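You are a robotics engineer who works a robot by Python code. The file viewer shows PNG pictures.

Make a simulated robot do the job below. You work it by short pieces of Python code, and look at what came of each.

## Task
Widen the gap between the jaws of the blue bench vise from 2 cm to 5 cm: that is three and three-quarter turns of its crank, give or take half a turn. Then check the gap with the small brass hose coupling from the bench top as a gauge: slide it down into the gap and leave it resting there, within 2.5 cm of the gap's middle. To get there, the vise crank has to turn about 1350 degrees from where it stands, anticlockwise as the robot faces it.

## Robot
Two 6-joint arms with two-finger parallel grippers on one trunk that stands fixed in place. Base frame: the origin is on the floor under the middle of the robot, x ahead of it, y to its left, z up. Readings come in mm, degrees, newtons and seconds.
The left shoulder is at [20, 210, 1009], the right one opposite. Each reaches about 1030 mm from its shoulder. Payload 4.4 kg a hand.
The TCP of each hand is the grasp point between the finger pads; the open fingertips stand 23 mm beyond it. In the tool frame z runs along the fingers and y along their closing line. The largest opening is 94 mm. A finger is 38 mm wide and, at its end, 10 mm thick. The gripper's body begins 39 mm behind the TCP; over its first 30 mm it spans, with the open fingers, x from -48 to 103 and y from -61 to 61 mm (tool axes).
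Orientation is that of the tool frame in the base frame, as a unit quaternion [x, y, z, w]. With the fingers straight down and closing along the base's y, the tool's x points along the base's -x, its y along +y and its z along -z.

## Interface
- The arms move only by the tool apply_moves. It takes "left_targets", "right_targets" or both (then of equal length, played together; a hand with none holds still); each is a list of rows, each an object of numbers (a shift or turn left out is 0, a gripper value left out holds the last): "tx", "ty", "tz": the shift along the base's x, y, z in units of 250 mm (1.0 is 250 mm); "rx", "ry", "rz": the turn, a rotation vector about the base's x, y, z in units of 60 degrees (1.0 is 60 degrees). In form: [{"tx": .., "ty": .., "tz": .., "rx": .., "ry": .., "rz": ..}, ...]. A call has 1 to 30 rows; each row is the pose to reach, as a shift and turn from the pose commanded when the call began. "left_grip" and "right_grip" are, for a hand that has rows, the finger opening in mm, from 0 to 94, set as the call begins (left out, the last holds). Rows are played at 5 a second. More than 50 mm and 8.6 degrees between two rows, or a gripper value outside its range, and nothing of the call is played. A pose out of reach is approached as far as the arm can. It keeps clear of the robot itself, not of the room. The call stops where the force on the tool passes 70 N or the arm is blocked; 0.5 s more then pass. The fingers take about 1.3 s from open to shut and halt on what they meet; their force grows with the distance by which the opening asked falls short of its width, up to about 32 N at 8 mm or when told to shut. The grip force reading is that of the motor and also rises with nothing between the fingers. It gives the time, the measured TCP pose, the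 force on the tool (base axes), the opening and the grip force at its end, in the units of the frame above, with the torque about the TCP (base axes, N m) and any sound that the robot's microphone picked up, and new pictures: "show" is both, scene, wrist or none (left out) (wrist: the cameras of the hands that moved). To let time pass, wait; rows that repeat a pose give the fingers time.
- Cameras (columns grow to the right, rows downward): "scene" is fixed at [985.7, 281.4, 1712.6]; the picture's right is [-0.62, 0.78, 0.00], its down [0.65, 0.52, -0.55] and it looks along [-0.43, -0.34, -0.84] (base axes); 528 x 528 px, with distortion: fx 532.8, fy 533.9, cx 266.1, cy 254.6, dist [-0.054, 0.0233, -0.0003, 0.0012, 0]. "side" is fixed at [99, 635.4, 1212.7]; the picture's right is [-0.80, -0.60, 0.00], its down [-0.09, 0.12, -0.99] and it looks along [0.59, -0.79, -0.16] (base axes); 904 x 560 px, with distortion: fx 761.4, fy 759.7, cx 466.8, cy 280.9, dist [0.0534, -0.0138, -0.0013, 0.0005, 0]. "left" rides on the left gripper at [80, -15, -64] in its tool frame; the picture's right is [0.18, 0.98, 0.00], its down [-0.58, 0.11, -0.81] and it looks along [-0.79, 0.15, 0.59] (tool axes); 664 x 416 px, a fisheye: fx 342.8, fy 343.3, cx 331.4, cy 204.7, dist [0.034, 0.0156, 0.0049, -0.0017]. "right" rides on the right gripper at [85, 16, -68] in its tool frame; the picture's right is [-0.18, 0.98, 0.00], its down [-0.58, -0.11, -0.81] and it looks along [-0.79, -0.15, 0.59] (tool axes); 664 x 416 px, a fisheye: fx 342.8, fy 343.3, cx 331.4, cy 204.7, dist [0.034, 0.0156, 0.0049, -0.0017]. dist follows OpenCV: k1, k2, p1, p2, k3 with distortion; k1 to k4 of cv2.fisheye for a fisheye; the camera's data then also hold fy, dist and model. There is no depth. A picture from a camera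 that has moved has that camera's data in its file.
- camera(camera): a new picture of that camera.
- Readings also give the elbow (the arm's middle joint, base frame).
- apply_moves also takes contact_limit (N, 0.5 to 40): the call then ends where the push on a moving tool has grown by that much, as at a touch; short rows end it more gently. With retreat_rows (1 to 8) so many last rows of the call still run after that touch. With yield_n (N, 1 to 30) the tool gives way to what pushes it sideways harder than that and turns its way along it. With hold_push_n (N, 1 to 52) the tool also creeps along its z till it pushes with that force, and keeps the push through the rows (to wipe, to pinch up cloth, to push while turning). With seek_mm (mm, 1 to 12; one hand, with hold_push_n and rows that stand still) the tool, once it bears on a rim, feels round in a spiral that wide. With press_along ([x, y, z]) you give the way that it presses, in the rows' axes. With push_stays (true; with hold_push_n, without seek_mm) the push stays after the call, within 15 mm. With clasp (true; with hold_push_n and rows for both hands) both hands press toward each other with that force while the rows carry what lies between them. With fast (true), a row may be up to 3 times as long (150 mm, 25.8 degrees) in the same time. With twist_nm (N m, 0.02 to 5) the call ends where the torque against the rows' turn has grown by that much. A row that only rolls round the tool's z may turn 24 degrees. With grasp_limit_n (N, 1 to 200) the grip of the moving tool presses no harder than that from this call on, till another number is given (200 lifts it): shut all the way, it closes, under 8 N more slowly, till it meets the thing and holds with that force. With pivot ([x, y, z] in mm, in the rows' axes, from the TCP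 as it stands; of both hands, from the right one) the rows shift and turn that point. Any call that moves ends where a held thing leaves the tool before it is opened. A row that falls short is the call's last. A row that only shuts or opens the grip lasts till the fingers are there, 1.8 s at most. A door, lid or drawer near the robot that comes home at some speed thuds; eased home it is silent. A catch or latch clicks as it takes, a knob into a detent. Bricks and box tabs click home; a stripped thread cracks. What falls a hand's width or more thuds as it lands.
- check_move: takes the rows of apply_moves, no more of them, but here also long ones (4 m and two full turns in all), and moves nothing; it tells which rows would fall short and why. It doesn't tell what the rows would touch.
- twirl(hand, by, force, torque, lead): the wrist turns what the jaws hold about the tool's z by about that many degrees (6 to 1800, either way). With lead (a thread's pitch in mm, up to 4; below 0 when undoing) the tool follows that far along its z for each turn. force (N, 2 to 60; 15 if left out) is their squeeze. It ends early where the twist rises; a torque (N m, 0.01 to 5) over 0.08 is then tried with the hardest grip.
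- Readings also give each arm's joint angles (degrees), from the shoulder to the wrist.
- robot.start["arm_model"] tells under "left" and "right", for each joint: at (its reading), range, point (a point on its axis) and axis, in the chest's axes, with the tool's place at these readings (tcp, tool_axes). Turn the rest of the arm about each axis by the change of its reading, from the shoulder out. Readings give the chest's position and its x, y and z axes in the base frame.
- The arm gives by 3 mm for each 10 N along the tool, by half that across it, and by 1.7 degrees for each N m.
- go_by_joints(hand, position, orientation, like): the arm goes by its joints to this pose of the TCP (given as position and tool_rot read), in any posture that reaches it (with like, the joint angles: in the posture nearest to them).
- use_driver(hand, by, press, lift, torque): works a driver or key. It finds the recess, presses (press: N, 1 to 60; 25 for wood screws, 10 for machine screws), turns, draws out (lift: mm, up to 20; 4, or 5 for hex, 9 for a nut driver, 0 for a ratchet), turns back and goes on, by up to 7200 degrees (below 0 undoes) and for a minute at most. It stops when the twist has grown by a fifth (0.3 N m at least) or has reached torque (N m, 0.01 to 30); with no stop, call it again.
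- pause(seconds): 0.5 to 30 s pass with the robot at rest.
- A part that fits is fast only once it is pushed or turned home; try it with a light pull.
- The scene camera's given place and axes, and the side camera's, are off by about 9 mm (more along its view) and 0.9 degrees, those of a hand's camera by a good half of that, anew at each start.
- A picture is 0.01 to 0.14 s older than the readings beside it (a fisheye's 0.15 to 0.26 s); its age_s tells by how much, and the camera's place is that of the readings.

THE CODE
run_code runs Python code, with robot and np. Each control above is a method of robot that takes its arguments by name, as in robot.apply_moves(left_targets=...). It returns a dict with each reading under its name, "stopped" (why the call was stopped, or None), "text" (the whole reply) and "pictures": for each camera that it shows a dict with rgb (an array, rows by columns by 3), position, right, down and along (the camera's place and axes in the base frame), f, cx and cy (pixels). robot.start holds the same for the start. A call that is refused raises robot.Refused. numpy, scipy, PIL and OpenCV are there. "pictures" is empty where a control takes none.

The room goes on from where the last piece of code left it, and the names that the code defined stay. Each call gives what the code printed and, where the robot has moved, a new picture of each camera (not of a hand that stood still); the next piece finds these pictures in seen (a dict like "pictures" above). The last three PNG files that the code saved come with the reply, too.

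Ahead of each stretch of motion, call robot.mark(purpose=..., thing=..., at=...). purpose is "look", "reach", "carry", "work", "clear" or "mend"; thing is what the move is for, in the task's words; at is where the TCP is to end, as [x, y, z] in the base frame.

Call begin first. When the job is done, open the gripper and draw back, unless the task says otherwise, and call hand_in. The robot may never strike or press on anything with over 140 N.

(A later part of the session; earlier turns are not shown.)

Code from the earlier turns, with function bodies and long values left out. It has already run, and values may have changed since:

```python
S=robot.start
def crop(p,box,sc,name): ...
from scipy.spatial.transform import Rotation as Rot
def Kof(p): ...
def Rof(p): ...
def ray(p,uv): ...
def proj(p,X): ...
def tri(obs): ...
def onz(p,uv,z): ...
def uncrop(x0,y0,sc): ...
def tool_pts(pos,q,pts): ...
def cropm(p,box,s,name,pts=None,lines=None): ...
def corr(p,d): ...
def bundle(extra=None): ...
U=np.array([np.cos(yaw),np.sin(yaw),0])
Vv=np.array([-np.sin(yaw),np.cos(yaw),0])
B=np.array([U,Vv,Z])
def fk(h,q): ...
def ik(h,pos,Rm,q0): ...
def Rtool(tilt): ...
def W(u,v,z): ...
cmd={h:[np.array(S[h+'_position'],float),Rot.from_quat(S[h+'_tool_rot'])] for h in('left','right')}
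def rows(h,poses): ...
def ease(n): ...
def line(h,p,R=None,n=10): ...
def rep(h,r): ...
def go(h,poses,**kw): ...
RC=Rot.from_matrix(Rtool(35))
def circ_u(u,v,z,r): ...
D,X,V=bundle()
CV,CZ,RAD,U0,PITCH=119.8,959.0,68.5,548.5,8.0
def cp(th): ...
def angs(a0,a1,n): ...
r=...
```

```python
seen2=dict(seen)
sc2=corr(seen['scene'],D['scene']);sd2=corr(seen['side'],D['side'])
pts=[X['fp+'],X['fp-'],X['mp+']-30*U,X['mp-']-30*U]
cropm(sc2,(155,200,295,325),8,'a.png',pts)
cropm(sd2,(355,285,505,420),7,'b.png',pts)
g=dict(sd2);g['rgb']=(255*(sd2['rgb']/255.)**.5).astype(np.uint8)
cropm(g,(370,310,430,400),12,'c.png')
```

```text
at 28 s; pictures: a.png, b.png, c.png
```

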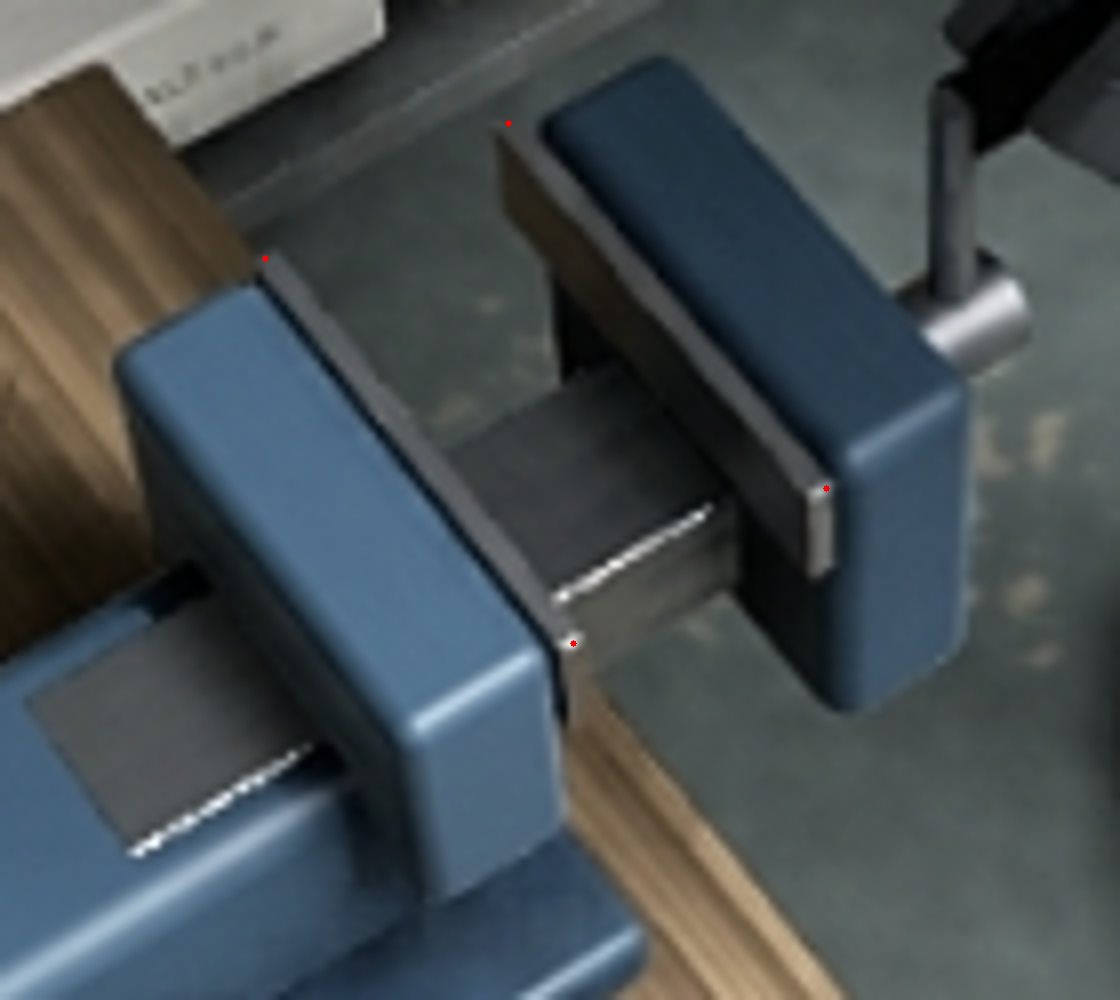

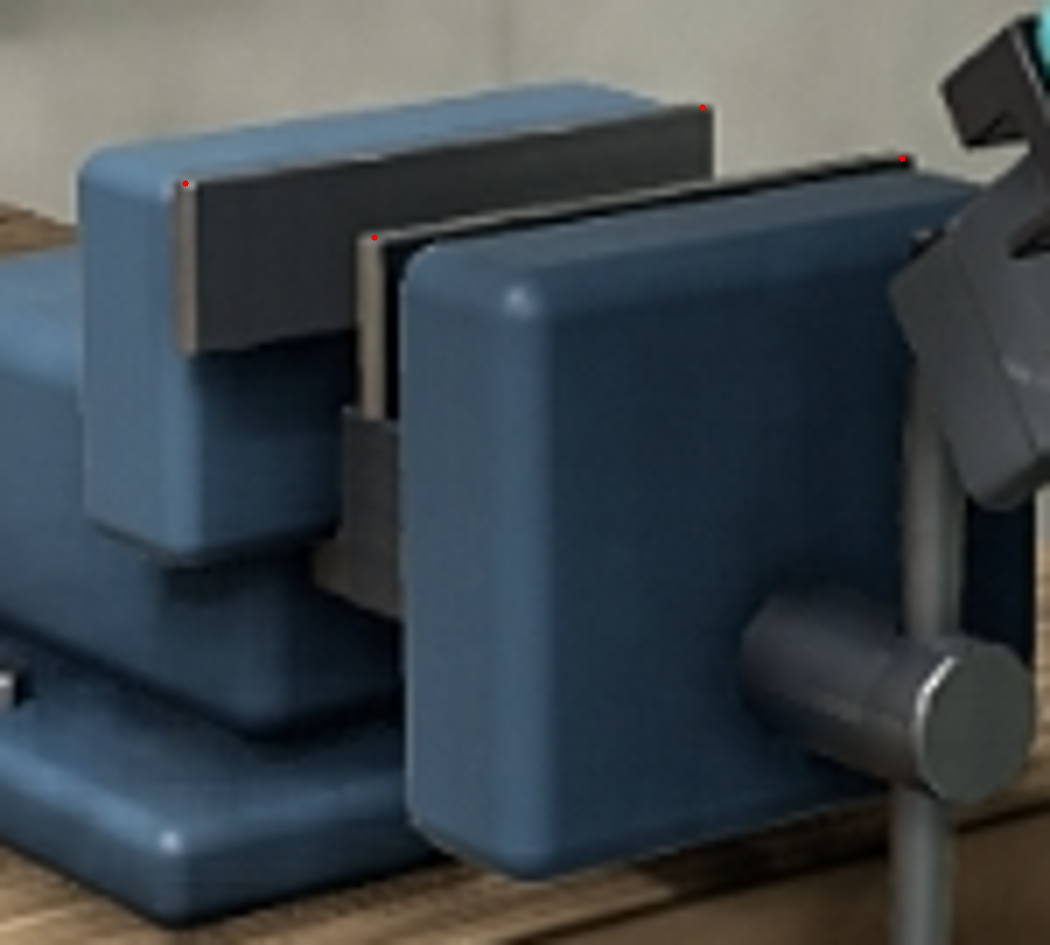

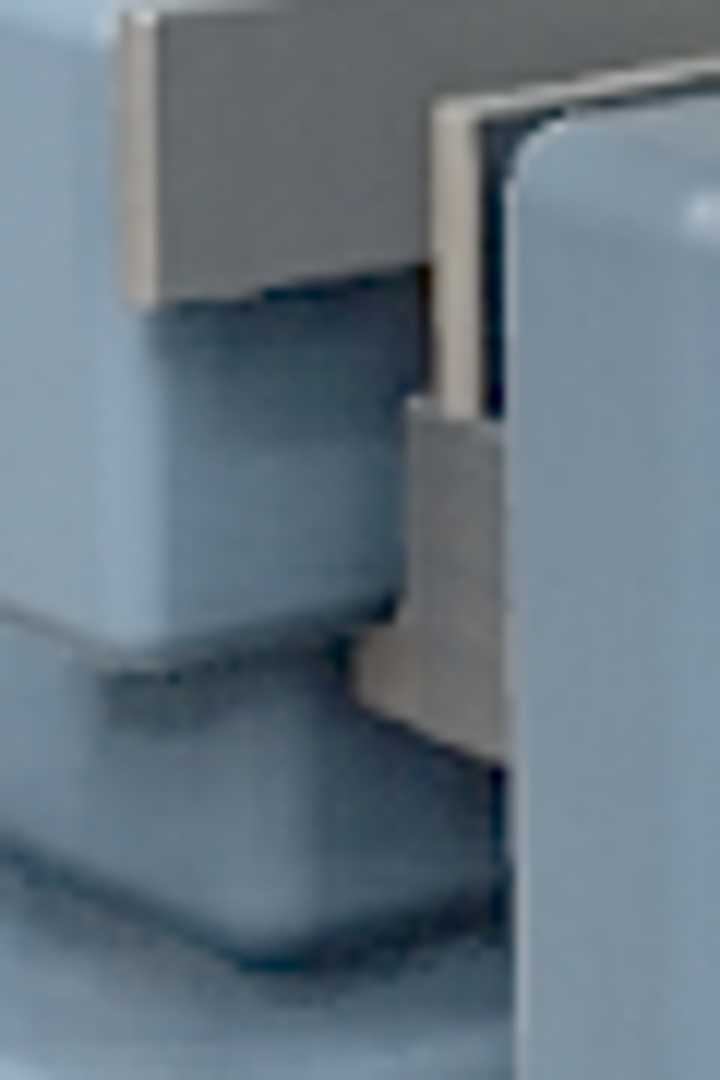

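```python
A3=uncrop(155,200,8);B3=uncrop(355,285,7);C3=uncrop(370,310,12)
def onplane(p,uv,n,k):
    o,d=ray(p,uv);return o+d*(k-o@n)/(d@n)
print('slide corner',(B@onplane(sd2,C3(412,402),U,691)).round(1))
for z in(975,980,985):
    print(z,[(B@onz(sc2,A3(*uv),z))[:2].round(1) for uv in((560,597),(708,510),(450,450),(600,365),(135,853),(27,705))])
print('inner faces',(B@onplane(sd2,C3(158,150),Vv,174.4)).round(1),(B@onplane(sd2,C3(433,250),Vv,174.4)).round(1))
bb=uncrop(175,395,14);o=sd2['position'];n=X['cpl_top']-o;n[2]=0;n/=np.linalg.norm(n)
f=lambda uv:onplane(sd2,bb(*uv),n,X['cpl_top']@n)
print('top d',np.linalg.norm(f((232,235))-f((503,205))),'base d',np.linalg.norm(f((213,480))-f((547,450))),f((213,420))[2],f((218,545))[2],f((367,212))[2])
RD=Rot.from_matrix(Rtool(90))
q=np.array(S['left_joint angles'])
for p in(W(771,361,990),W(771,361,935),W(659,120,1085),W(659,120,1016)):
    q,cst=ik('left',p,RD.as_matrix(),q);print(q.round(),round(cst,3),fk('left',q)[2][3:].round().tolist())
```

```text
slide corner [691.  141.3 983.7]
975 [array([669.5, 136. ]), array([633.6, 136.7]), array([668.2,  93.3]), array([631.4,  94.1]), array([768.8, 135.3]), array([769.2,  94.2])]
980 [array([670.9, 138.7]), array([635.2, 139.4]), array([669.7,  96.3]), array([633.1,  97.1]), array([769.5, 138. ]), array([770. ,  97.1])]
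985 [array([672.4, 141.4]), array([636.9, 142.1]), array([671.1,  99.3]), array([634.7, 100. ]), array([770.2, 140.7]), array([770.7, 100.1])]
inner faces [ 684.6  174.4 1015.4] [ 635.9  174.4 1014.2]
top d 20.346554695036673 base d 25.149212331297562 909.9073151807731 899.4478911472181 925.7163856490147
[-12.  67.   0.  35. -20.  83.   1.] 0.0 [[457.0, 168.0, 1174.0], [579.0, 148.0, 1198.0], [838.0, 148.0, 1167.0], [838.0, 148.0, 1097.0]]
[-11.  68.   0.  41. -20.  76.   2.] 0.0 [[461.0, 174.0, 1165.0], [584.0, 152.0, 1173.0], [838.0, 148.0, 1112.0], [838.0, 148.0, 1042.0]]
[-33.  48.   0.  72. -18.  72.  25.] 0.0 [[336.0, 115.0, 1342.0], [439.0, 44.0, 1342.0], [667.0, -56.0, 1262.0], [667.0, -56.0, 1192.0]]
[-31.  51.   0.  78. -19.  63.  27.] 0.0 [[352.0, 113.0, 1326.0], [453.0, 41.0, 1307.0], [667.0, -56.0, 1193.0], [667.0, -56.0, 1123.0]]
at 28 s; pictures: none, as the robot has not moved
```

```python
from math import comb
def bez(Ps,s):
    n=len(Ps)-1;return sum(comb(n,i)*s**i*(1-s)**(n-i)*np.array(p) for i,p in enumerate(Ps))
p0,R0=cmd['right'];home=np.array([520,-300,1170.]);Rh=Rot.from_quat(S['right_tool_rot']);rv=(Rh*R0.inv()).as_rotvec()
Ps=[p0,W(480,120,1070),W(480,120,1140),W(545,-20,1170),home]
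path=[(bez(Ps,s),Rot.from_rotvec(rv*s**1.3)*R0) for s in ease(20)]
q=np.array(r['right_joint angles'])
for p,R in path:
    q,_=ik('right',p,R.as_matrix(),q);print(q.round(),(B@p).round())
ck=robot.check_move(right_targets=rows('right',path))['text'];print(ck)
```

```text
[ -31.   31.    0.  138. -117.   57.  147.] [ 517.  120. 1029.]
[ -31.   30.    0.  138. -116.   56.  146.] [ 514.  120. 1032.]
[ -32.   29.    0.  138. -114.   55.  144.] [ 510.  120. 1038.]
[ -33.   28.    0.  138. -111.   53.  142.] [ 505.  119. 1047.]
[ -34.   26.    0.  138. -107.   51.  138.] [ 500.  118. 1057.]
[ -35.   24.    0.  137. -102.   49.  132.] [ 497.  115. 1069.]
[-36.  22.   0. 136. -96.  46. 125.] [ 495.  109. 1083.]
[-36.  20.   0. 135. -88.  44. 117.] [ 496.  100. 1097.]
[-36.  18.   0. 133. -78.  43. 106.] [ 499.   86. 1111.]
[-35.  15.   0. 130. -68.  42.  94.] [ 505.   68. 1125.]
[-34.  14.   0. 127. -58.  43.  81.] [ 513.   45. 1137.]
[-31.  12.   0. 124. -48.  46.  68.] [ 523.   18. 1147.]
[-28.  11.   0. 120. -40.  49.  57.] [ 534.  -11. 1155.]
[-25.  10.   0. 117. -34.  53.  47.] [ 545.  -42. 1161.]
[-21.  10.   0. 113. -29.  57.  38.] [ 555.  -72. 1165.]
[-18.  10.   0. 110. -26.  61.  31.] [ 564.  -99. 1168.]
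[-15.  11.   0. 108. -23.  65.  26.] [ 571. -122. 1169.]
[-13.  11.   0. 106. -22.  67.  22.] [ 576. -139. 1170.]
[-12.  11.   0. 105. -21.  69.  20.] [ 579. -150. 1170.]
[-11.  12.   0. 104. -21.  70.  19.] [ 580. -154. 1170.]
every row is in reach
at 28 s; pictures: scene, side
```

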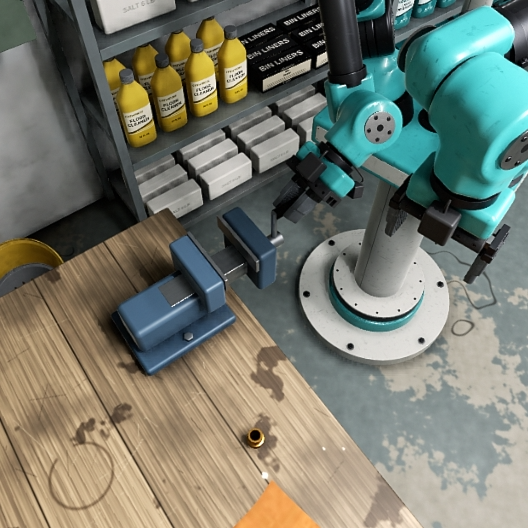

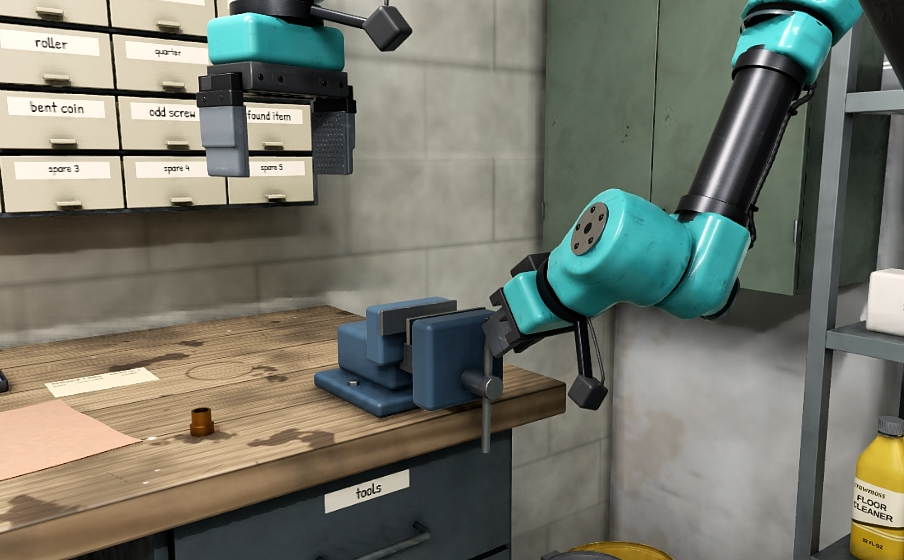

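```python
robot.mark(purpose='clear',thing='vise crank',at=home.tolist())
r=go('right',[tuple(cmd['right'])],right_grip=50)
r=go('right',path)
if not r['stopped']:
    GC=W(771,361,935)
    robot.mark(purpose='reach',thing='small brass hose coupling',at=GC.round(1).tolist())
    p0,R0=cmd['left'];rv=(RD*R0.inv()).as_rotvec()
    Ps=[p0,W(771,361,1100),W(771,361,972)]
    lp=[(bez(Ps,s),Rot.from_rotvec(rv*s)*R0) for s in ease(17)]
    r=go('left',lp,left_grip=44)
```

```text
t 29.1 stop None uvz [ 518.   117.7 1029.1] F [-0.5 -0.   0.3] T [-0.01  0.01  0.03] w 50.0 0.0 q [-30.4, 31.0, 0.0, 137.9, -117.0, 56.8, 146.6] []
t 33.7 stop None uvz [ 580.8 -155.  1169.2] F [0.2 0.6 0. ] T [-0.02 -0.01  0.  ] w 50.0 0.1 q [-11.1, 11.5, 0.0, 104.1, -20.9, 69.6, 19.3] []
t 37.6 stop None uvz [770.7 361.7 971.5] F [0.2 0.4 0.6] T [-0.03 -0.02 -0.01] w 44.2 0.0 q [-12.0, 68.0, 0.0, 36.1, -19.7, 81.1, 1.0] []
at 38 s; pictures: scene, right, left, side
```

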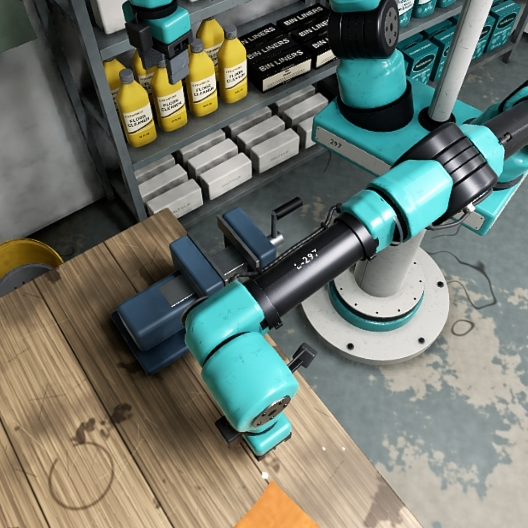

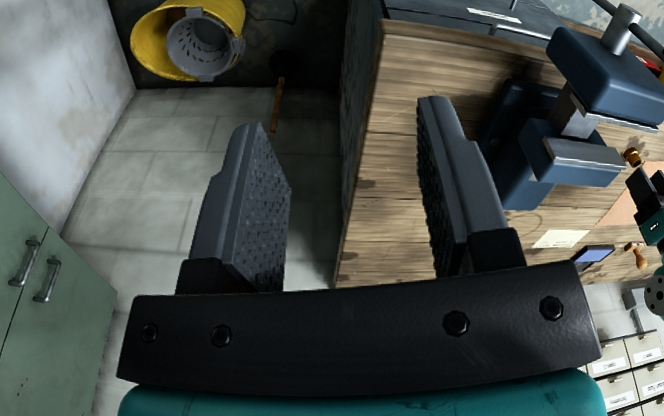

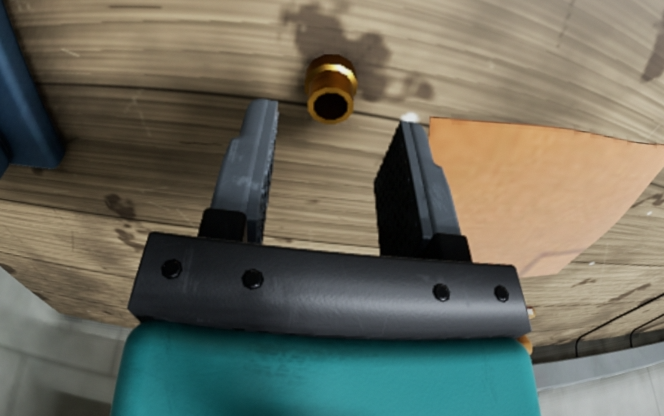

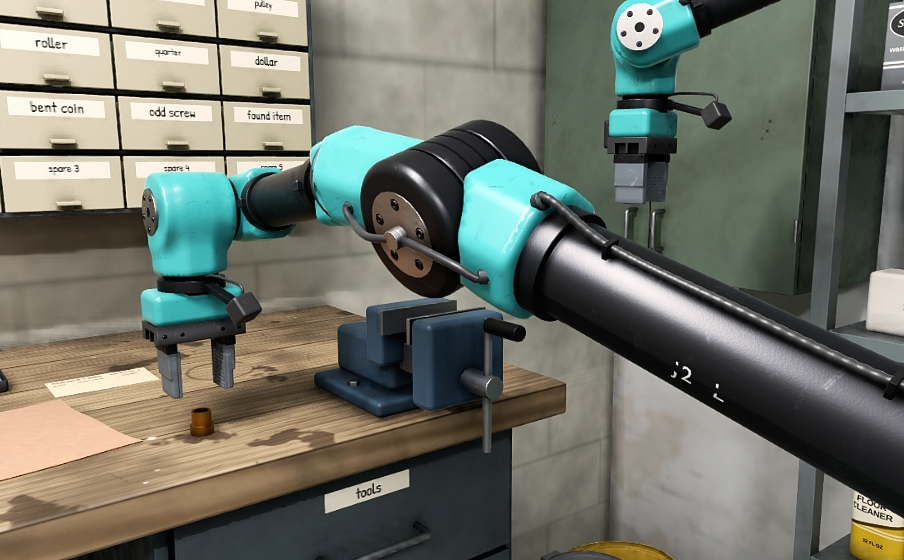

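```python
seen3=dict(seen);r3_=r
le2=seen['left'];q3=corr(le2,D['left']);sd3=corr(seen['side'],D['side'])
def circ_z(c,r):return np.array([c+r*np.array([np.cos(t),np.sin(t),0]) for t in np.linspace(0,2*np.pi,40)])
tp=tool_pts(r['left_position'],r['left_tool_rot'],[[x,y,23] for x in(-18,18) for y in(-22.1,22.1)])
cropm(q3,(230,30,460,210),5,'a.png',np.r_[tp,[X['cpl_top'],X['w1'],X['paper']]],[circ_z(X['cpl_top'],10.2)])
cropm(sd3,(145,345,255,450),10,'b.png',np.r_[tp,[X['cpl_top']]])
cropm(corr(seen['right'],D['right']),(500,0,664,200),6,'c.png',pts+[W(660,99,983),W(660,141,983)])
```

```text
at 38 s; pictures: a.png, b.png, c.png
```

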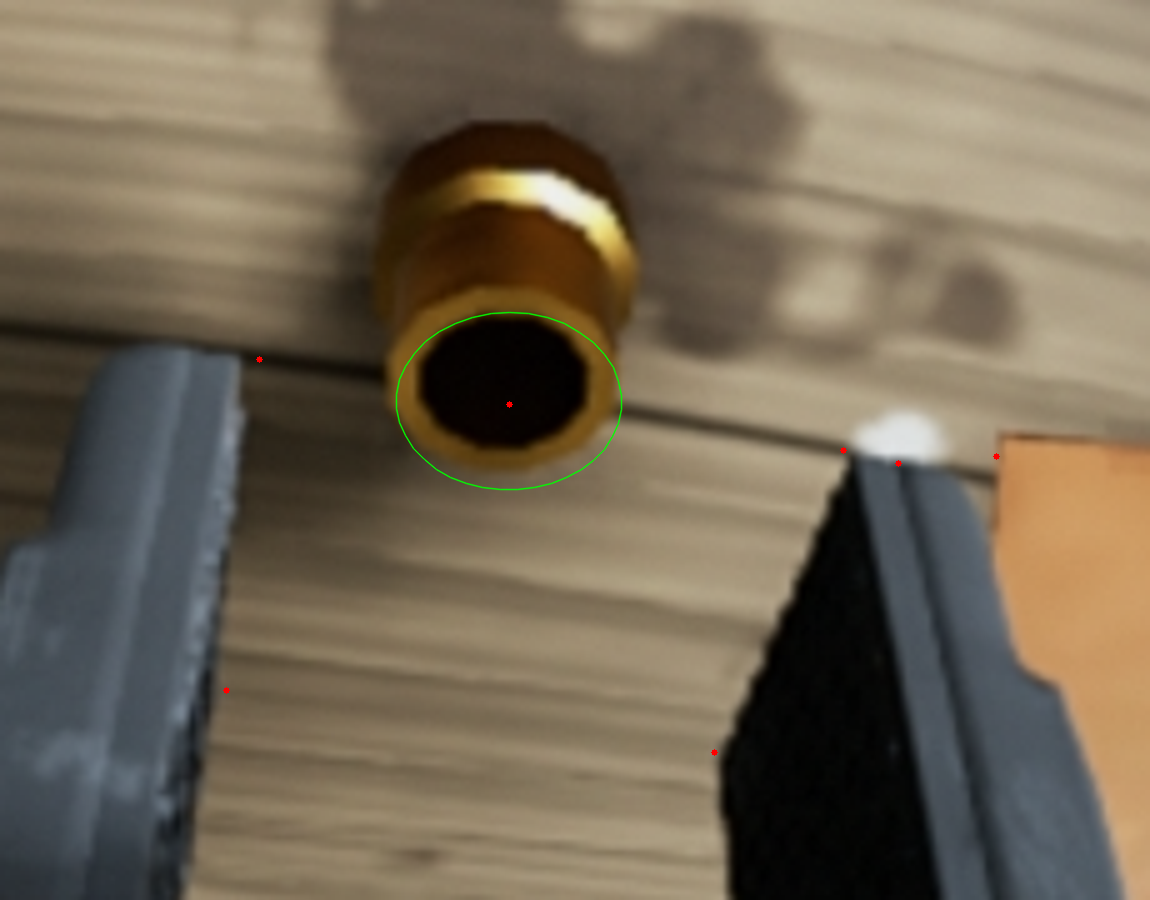

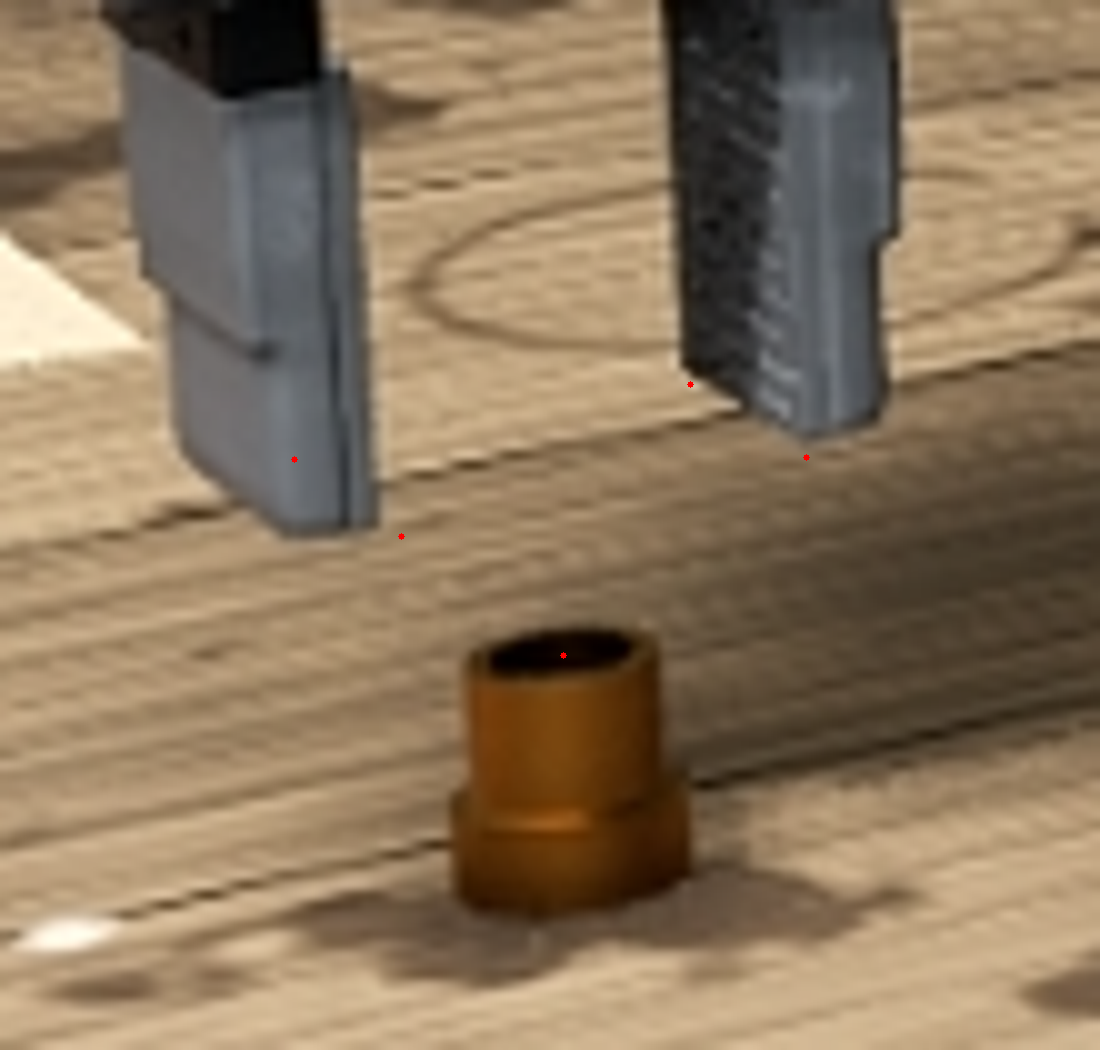

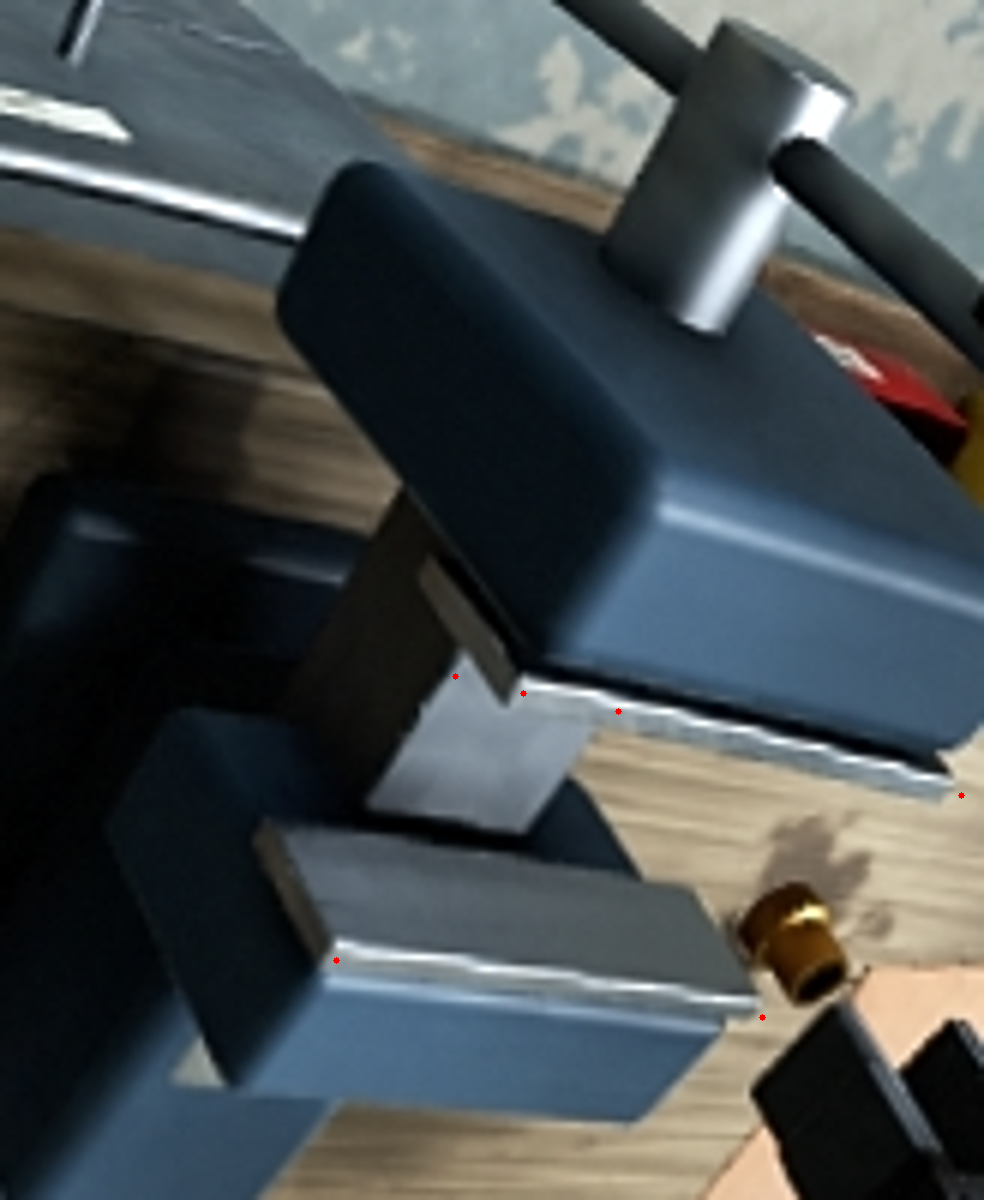

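```python
GC=W(770.2,360.4,934)
robot.mark(purpose='reach',thing='small brass hose coupling',at=GC.round(1).tolist())
r=go('left',line('left',GC,RD,5))
if not r['stopped']: r=go('left',[(GC,RD)],left_grip=0,grasp_limit_n=18)
rg=r
```

```text
t 38.8 stop None uvz [770.6 360.5 934.1] F [-0.4  0.1 -1.2] T [ 0.01  0.03 -0.01] w 44.2 0.1 q [-11.1, 68.3, 0.0, 40.9, -20.2, 76.0, 1.9] []
t 40.4 stop None uvz [770.7 361.7 934. ] F [-0.2 -0.7 -0.1] T [-0.01 -0.02 -0.01] w 22.2 19.6 q [-11.1, 68.1, 0.0, 41.3, -20.5, 75.5, 2.2] []
at 40 s; pictures: scene, left, side
```

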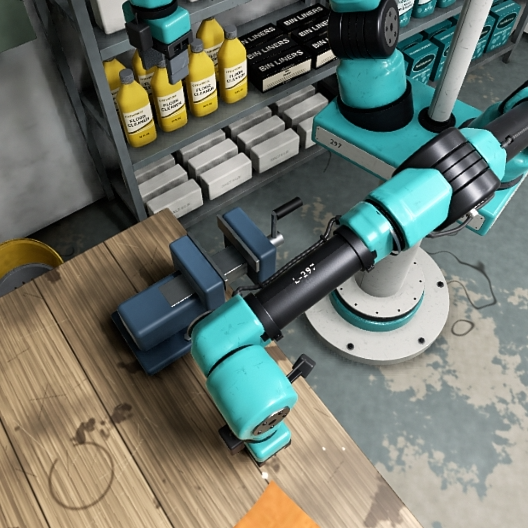

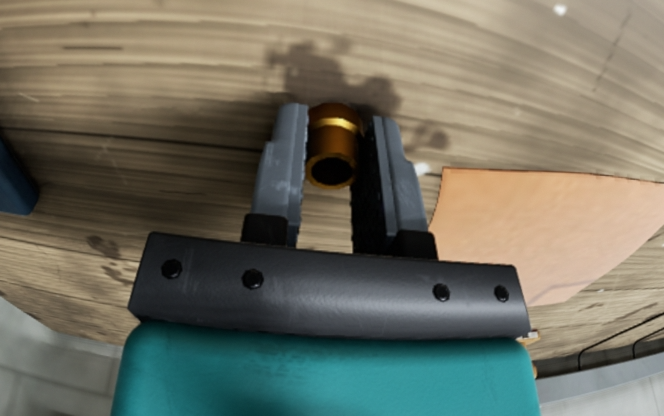

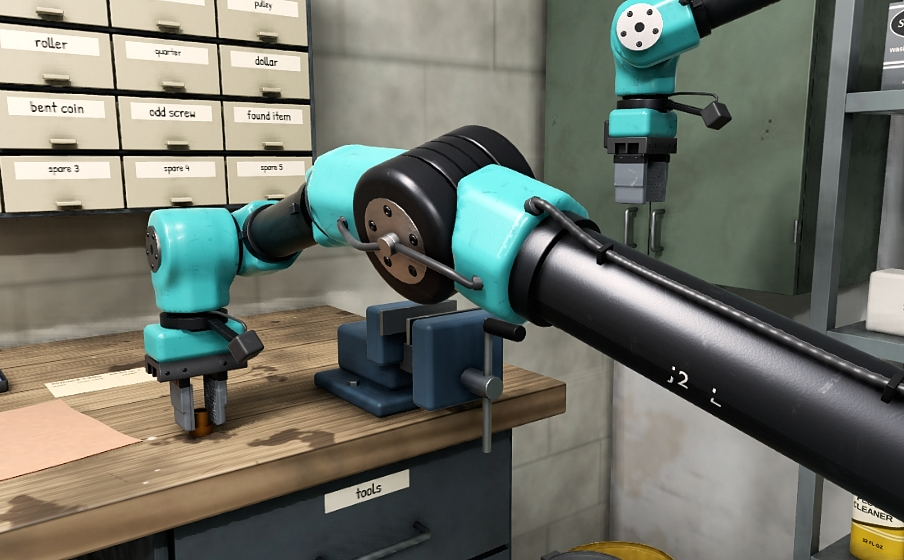

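```python
PLc=W(659.5,120,1019)
Ps=[GC,W(770,360,1090),W(680,250,1125),W(659.5,120,1115),W(659.5,120,1078)]
lp=[(bez(Ps,s),RD) for s in ease(18)]
print([(B@p).round().tolist() for p,_ in lp])
ck=robot.check_move(left_targets=rows('left',lp+[(PLc,RD)]))['text'];print(ck)
if ck.startswith('every row'):
    robot.mark(purpose='carry',thing='small brass hose coupling',at=PLc.round(1).tolist())
    r=go('left',lp)
```

```text
[[770.0, 360.0, 940.0], [770.0, 360.0, 955.0], [767.0, 357.0, 976.0], [763.0, 350.0, 1002.0], [755.0, 339.0, 1028.0], [744.0, 322.0, 1052.0], [731.0, 300.0, 1073.0], [716.0, 273.0, 1088.0], [702.0, 244.0, 1099.0], [689.0, 214.0, 1105.0], [678.0, 186.0, 1106.0], [670.0, 162.0, 1104.0], [665.0, 144.0, 1100.0], [662.0, 131.0, 1094.0], [660.0, 124.0, 1088.0], [660.0, 121.0, 1083.0], [660.0, 120.0, 1079.0], [660.0, 120.0, 1078.0]]
every row is in reach
t 44.4 stop None uvz [ 660.   119.9 1077.9] F [ 0.3  0.4 -0.6] T [-0.01 -0.    0.  ] w 22.2 18.8 q [-32.6, 48.4, 0.0, 72.9, -18.0, 70.7, 25.4] []
at 44 s; pictures: scene, left, side
```

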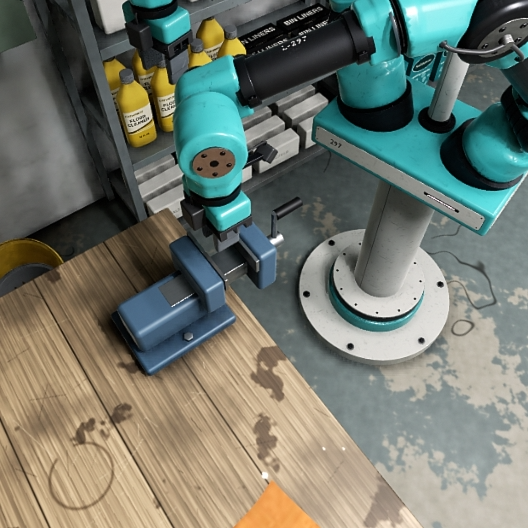

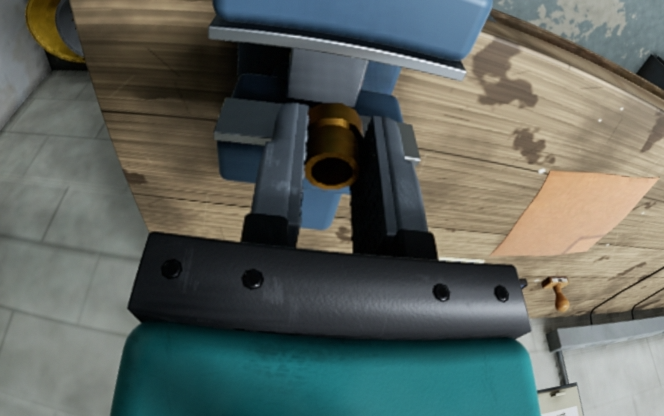

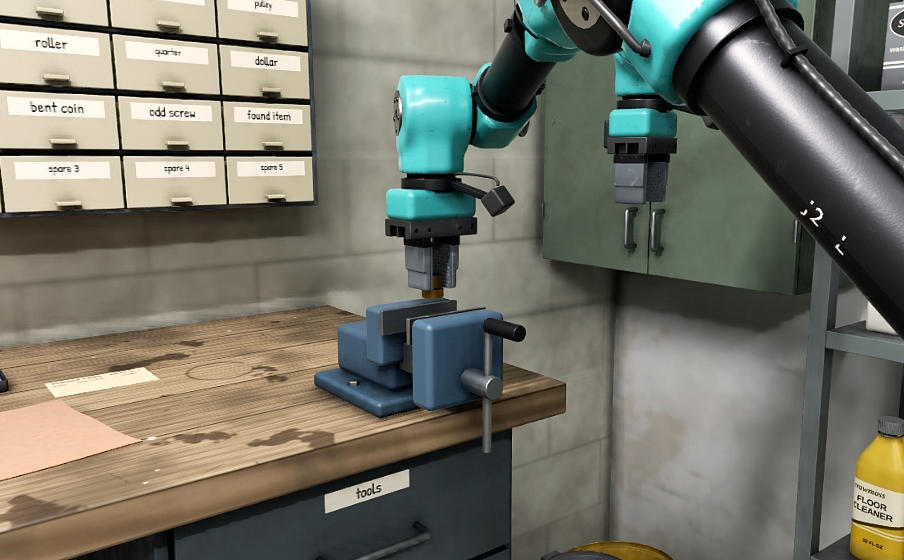

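```python
seen4=dict(seen);r4=r
tp=tool_pts(r['left_position'],r['left_tool_rot'],[[x,y,23] for x in(-18,18) for y in(-21.1,-11.1,11.1,21.1)])
Ls=[np.array([W(u,v,1028.4) for v in np.linspace(66,174,12)]) for u in(635,685)]+[np.array([W(u,v,983) for u in np.linspace(630,690,8)]) for v in(99,141)]
cropm(corr(seen['left'],D['left']),(195,0,485,200),4,'a.png',pts,Ls)
cropm(corr(seen['side'],D['side']),(365,230,495,345),9,'b.png',tp)
cropm(corr(seen['scene'],D['scene']),(170,195,290,300),9,'c.png',tp,Ls)
```

```text
at 44 s; pictures: a.png, b.png, c.png
```

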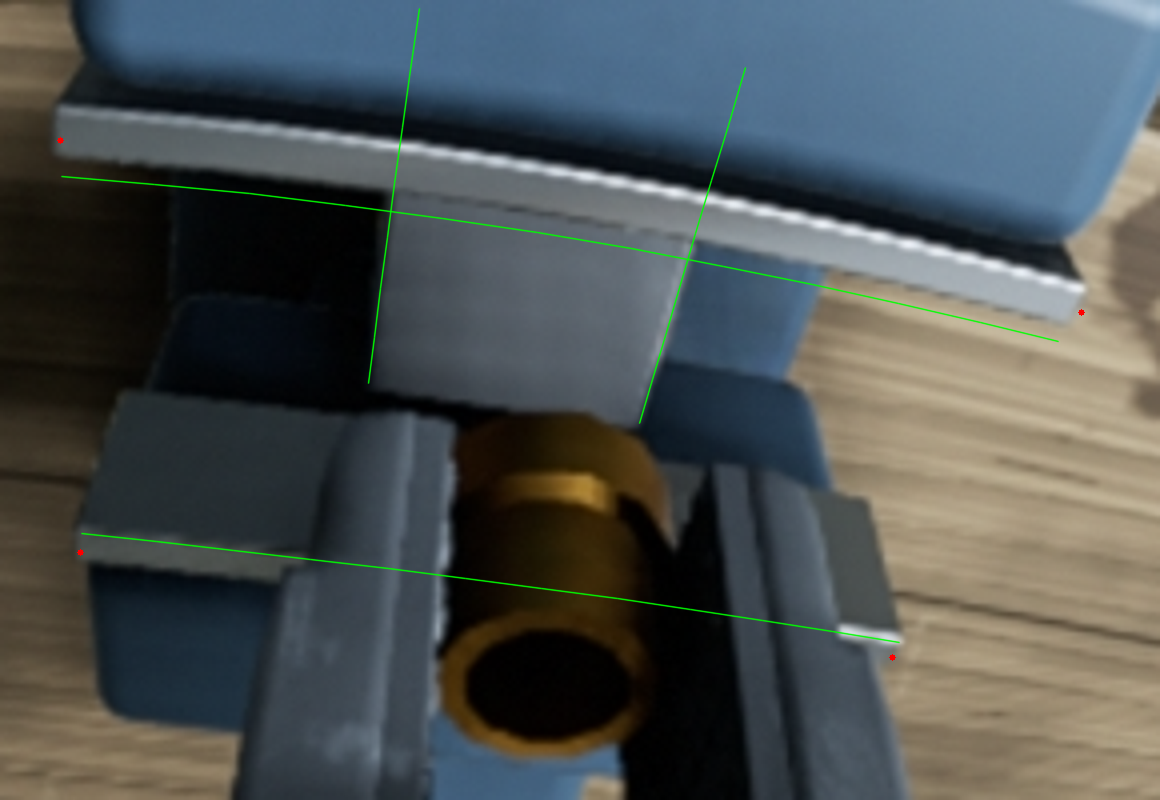

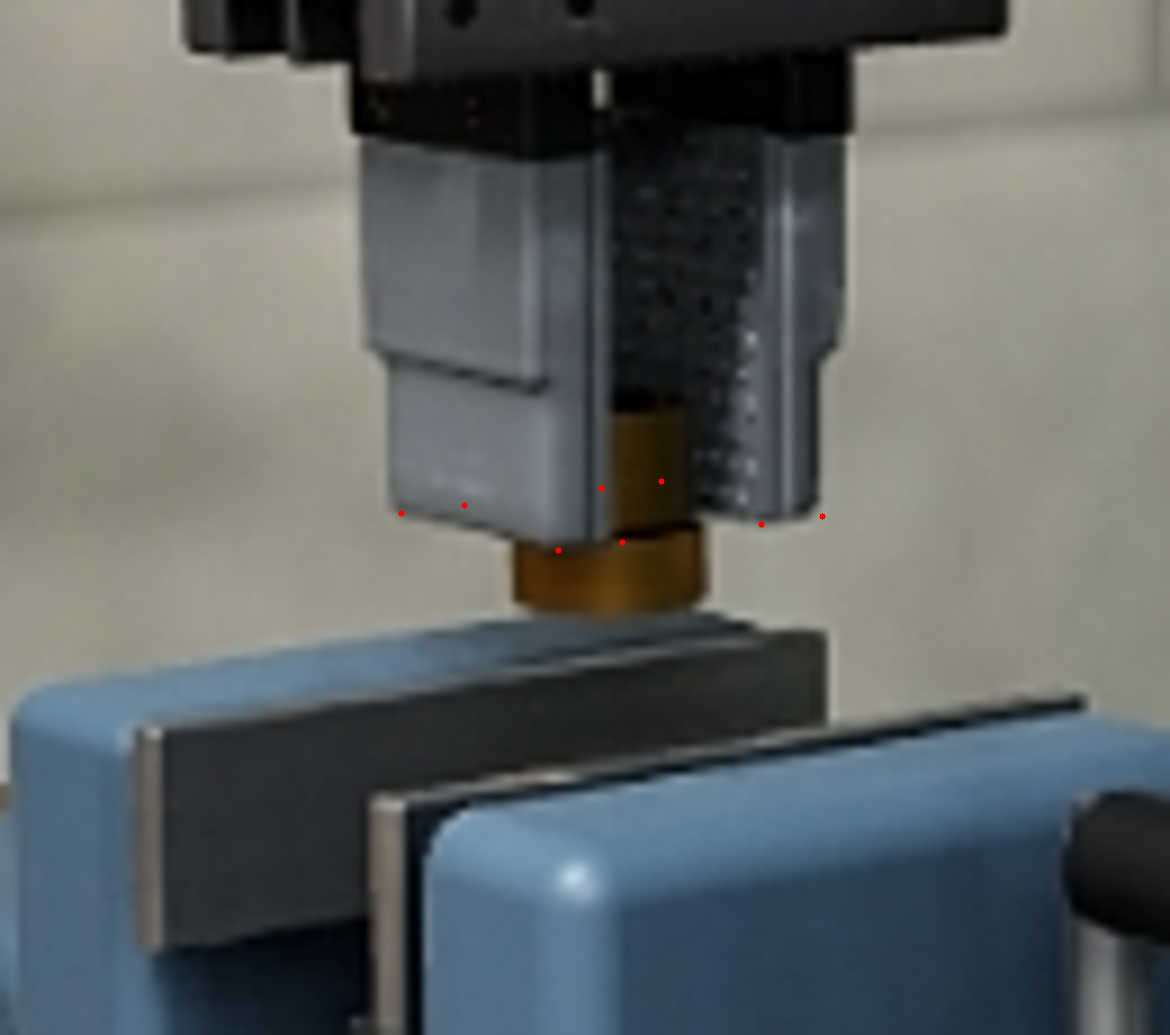

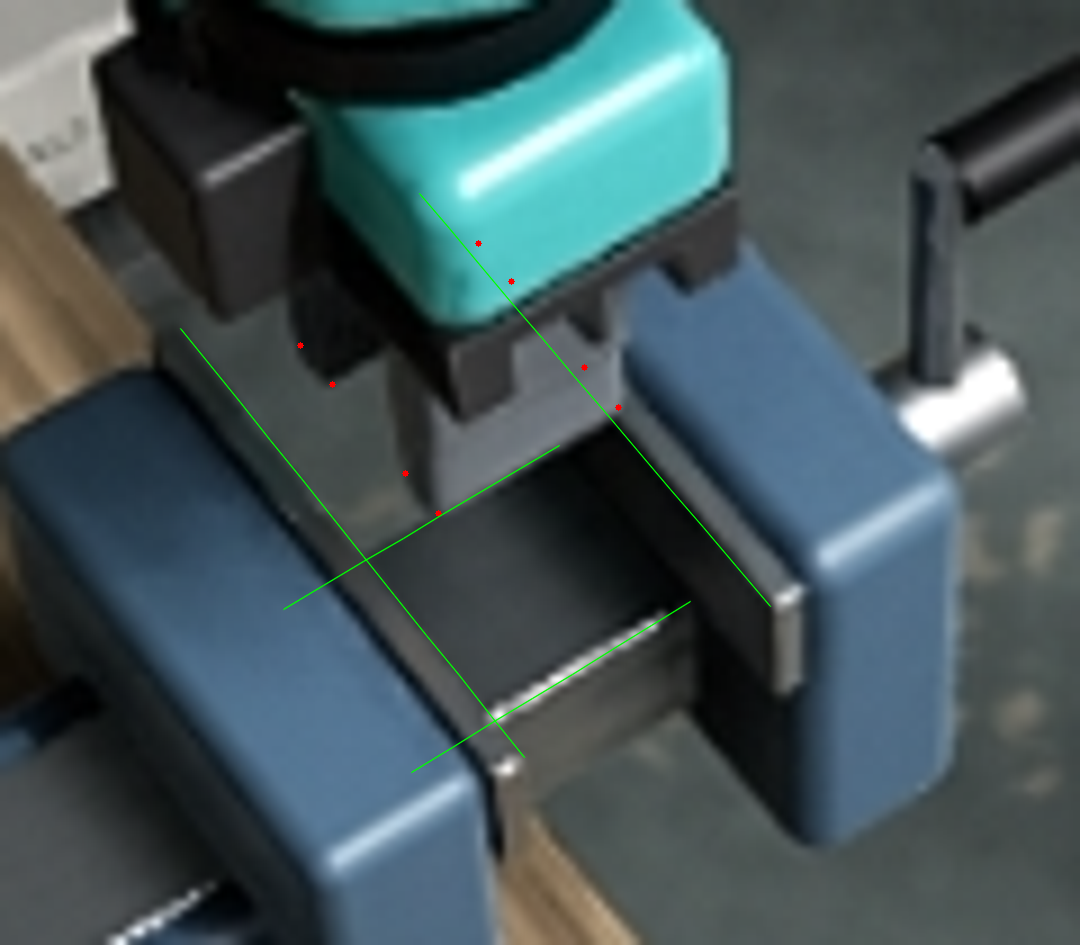

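```python
zs=list(np.linspace(1073,1028,10))+[1024.5,1022.3]+list(np.arange(1021,1012.9,-.8))
robot.mark(purpose='carry',thing='small brass hose coupling',at=W(658.7,120,1018.5).round(1).tolist())
r=go('left',[(W(658.7,120,z),RD) for z in zs],contact_limit=4)
```

```text
t 48.8 stop stopped in row 19 (left hand): the force on the tool changed by as much as was asked; the commanded pose now lies on the row's line, as far along as the tool got uvz [ 659.7  119.3 1019.2] F [-0.3 -0.1  0.6] T [0.02 0.01 0.02] w 22.2 18.4 q [-31.3, 50.4, 0.0, 78.2, -19.3, 63.4, 26.8] []
at 49 s; pictures: scene, left, side
```

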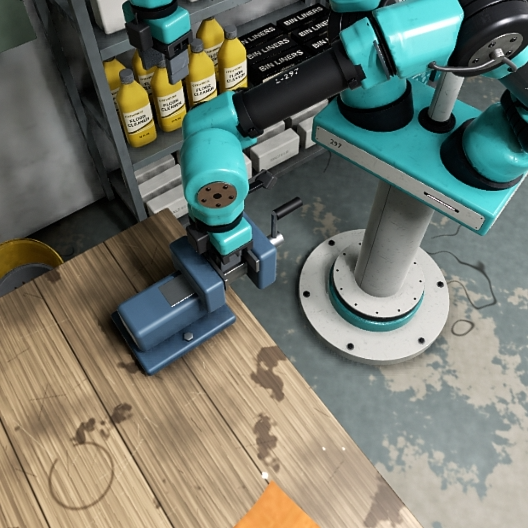

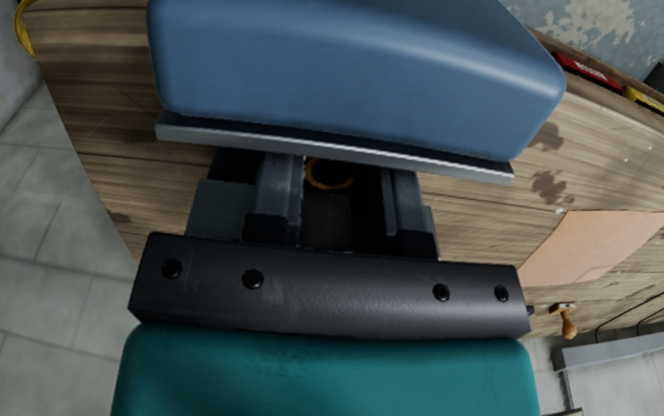

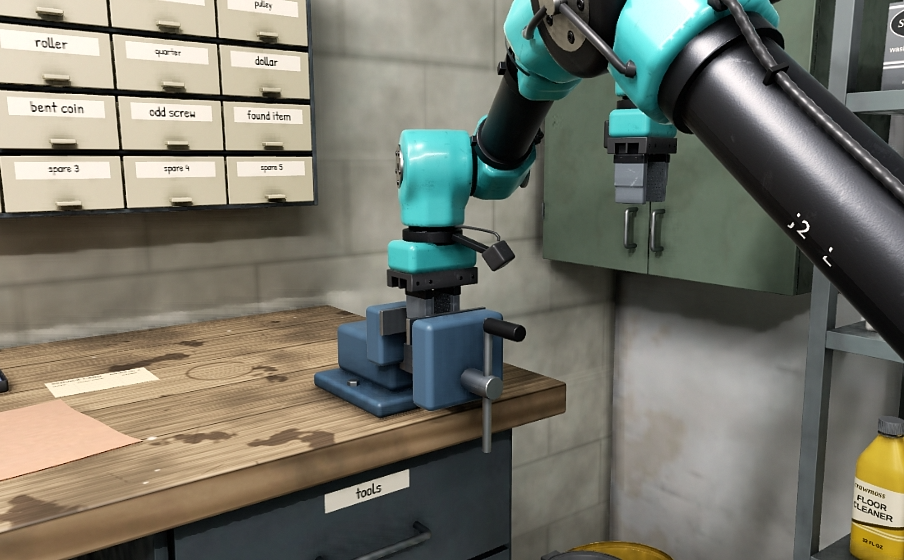

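```python
p0,R0=cmd['left'];end=W(630,270,1180)
robot.mark(purpose='clear',thing='small brass hose coupling',at=end.round(1).tolist())
r=go('left',[(p0,R0)],left_grip=42)
def outp(s):
    k=max(0,(s-.25)/.75);d=end-p0
    return p0+np.array([d[0]*k**1.7,d[1]*k**1.7,d[2]*(1-(1-s)**1.7)])
r=go('left',[(outp(s),R0) for s in ease(16)])
cropm(corr(robot.camera(camera='scene')['pictures']['scene'],D['scene']),(165,190,315,300),8,'a.png',[W(659,120,1010)],Ls)
```

```text
t 49.3 stop None uvz [ 659.7  119.3 1019.1] F [-1.  -0.6  0.6] T [-0.04  0.02 -0.02] w 42.5 0.0 q [-31.3, 50.4, 0.0, 78.2, -19.3, 63.4, 26.8] []
t 52.8 stop None uvz [ 628.4  271.6 1179.6] F [-0.6  0.3 -0.1] T [ 0.01 -0.02  0.01] w 42.5 0.0 q [-24.5, 37.9, 0.0, 70.3, -18.6, 80.9, 13.9] []
at 53 s; pictures: scene, left, side, a.png
```

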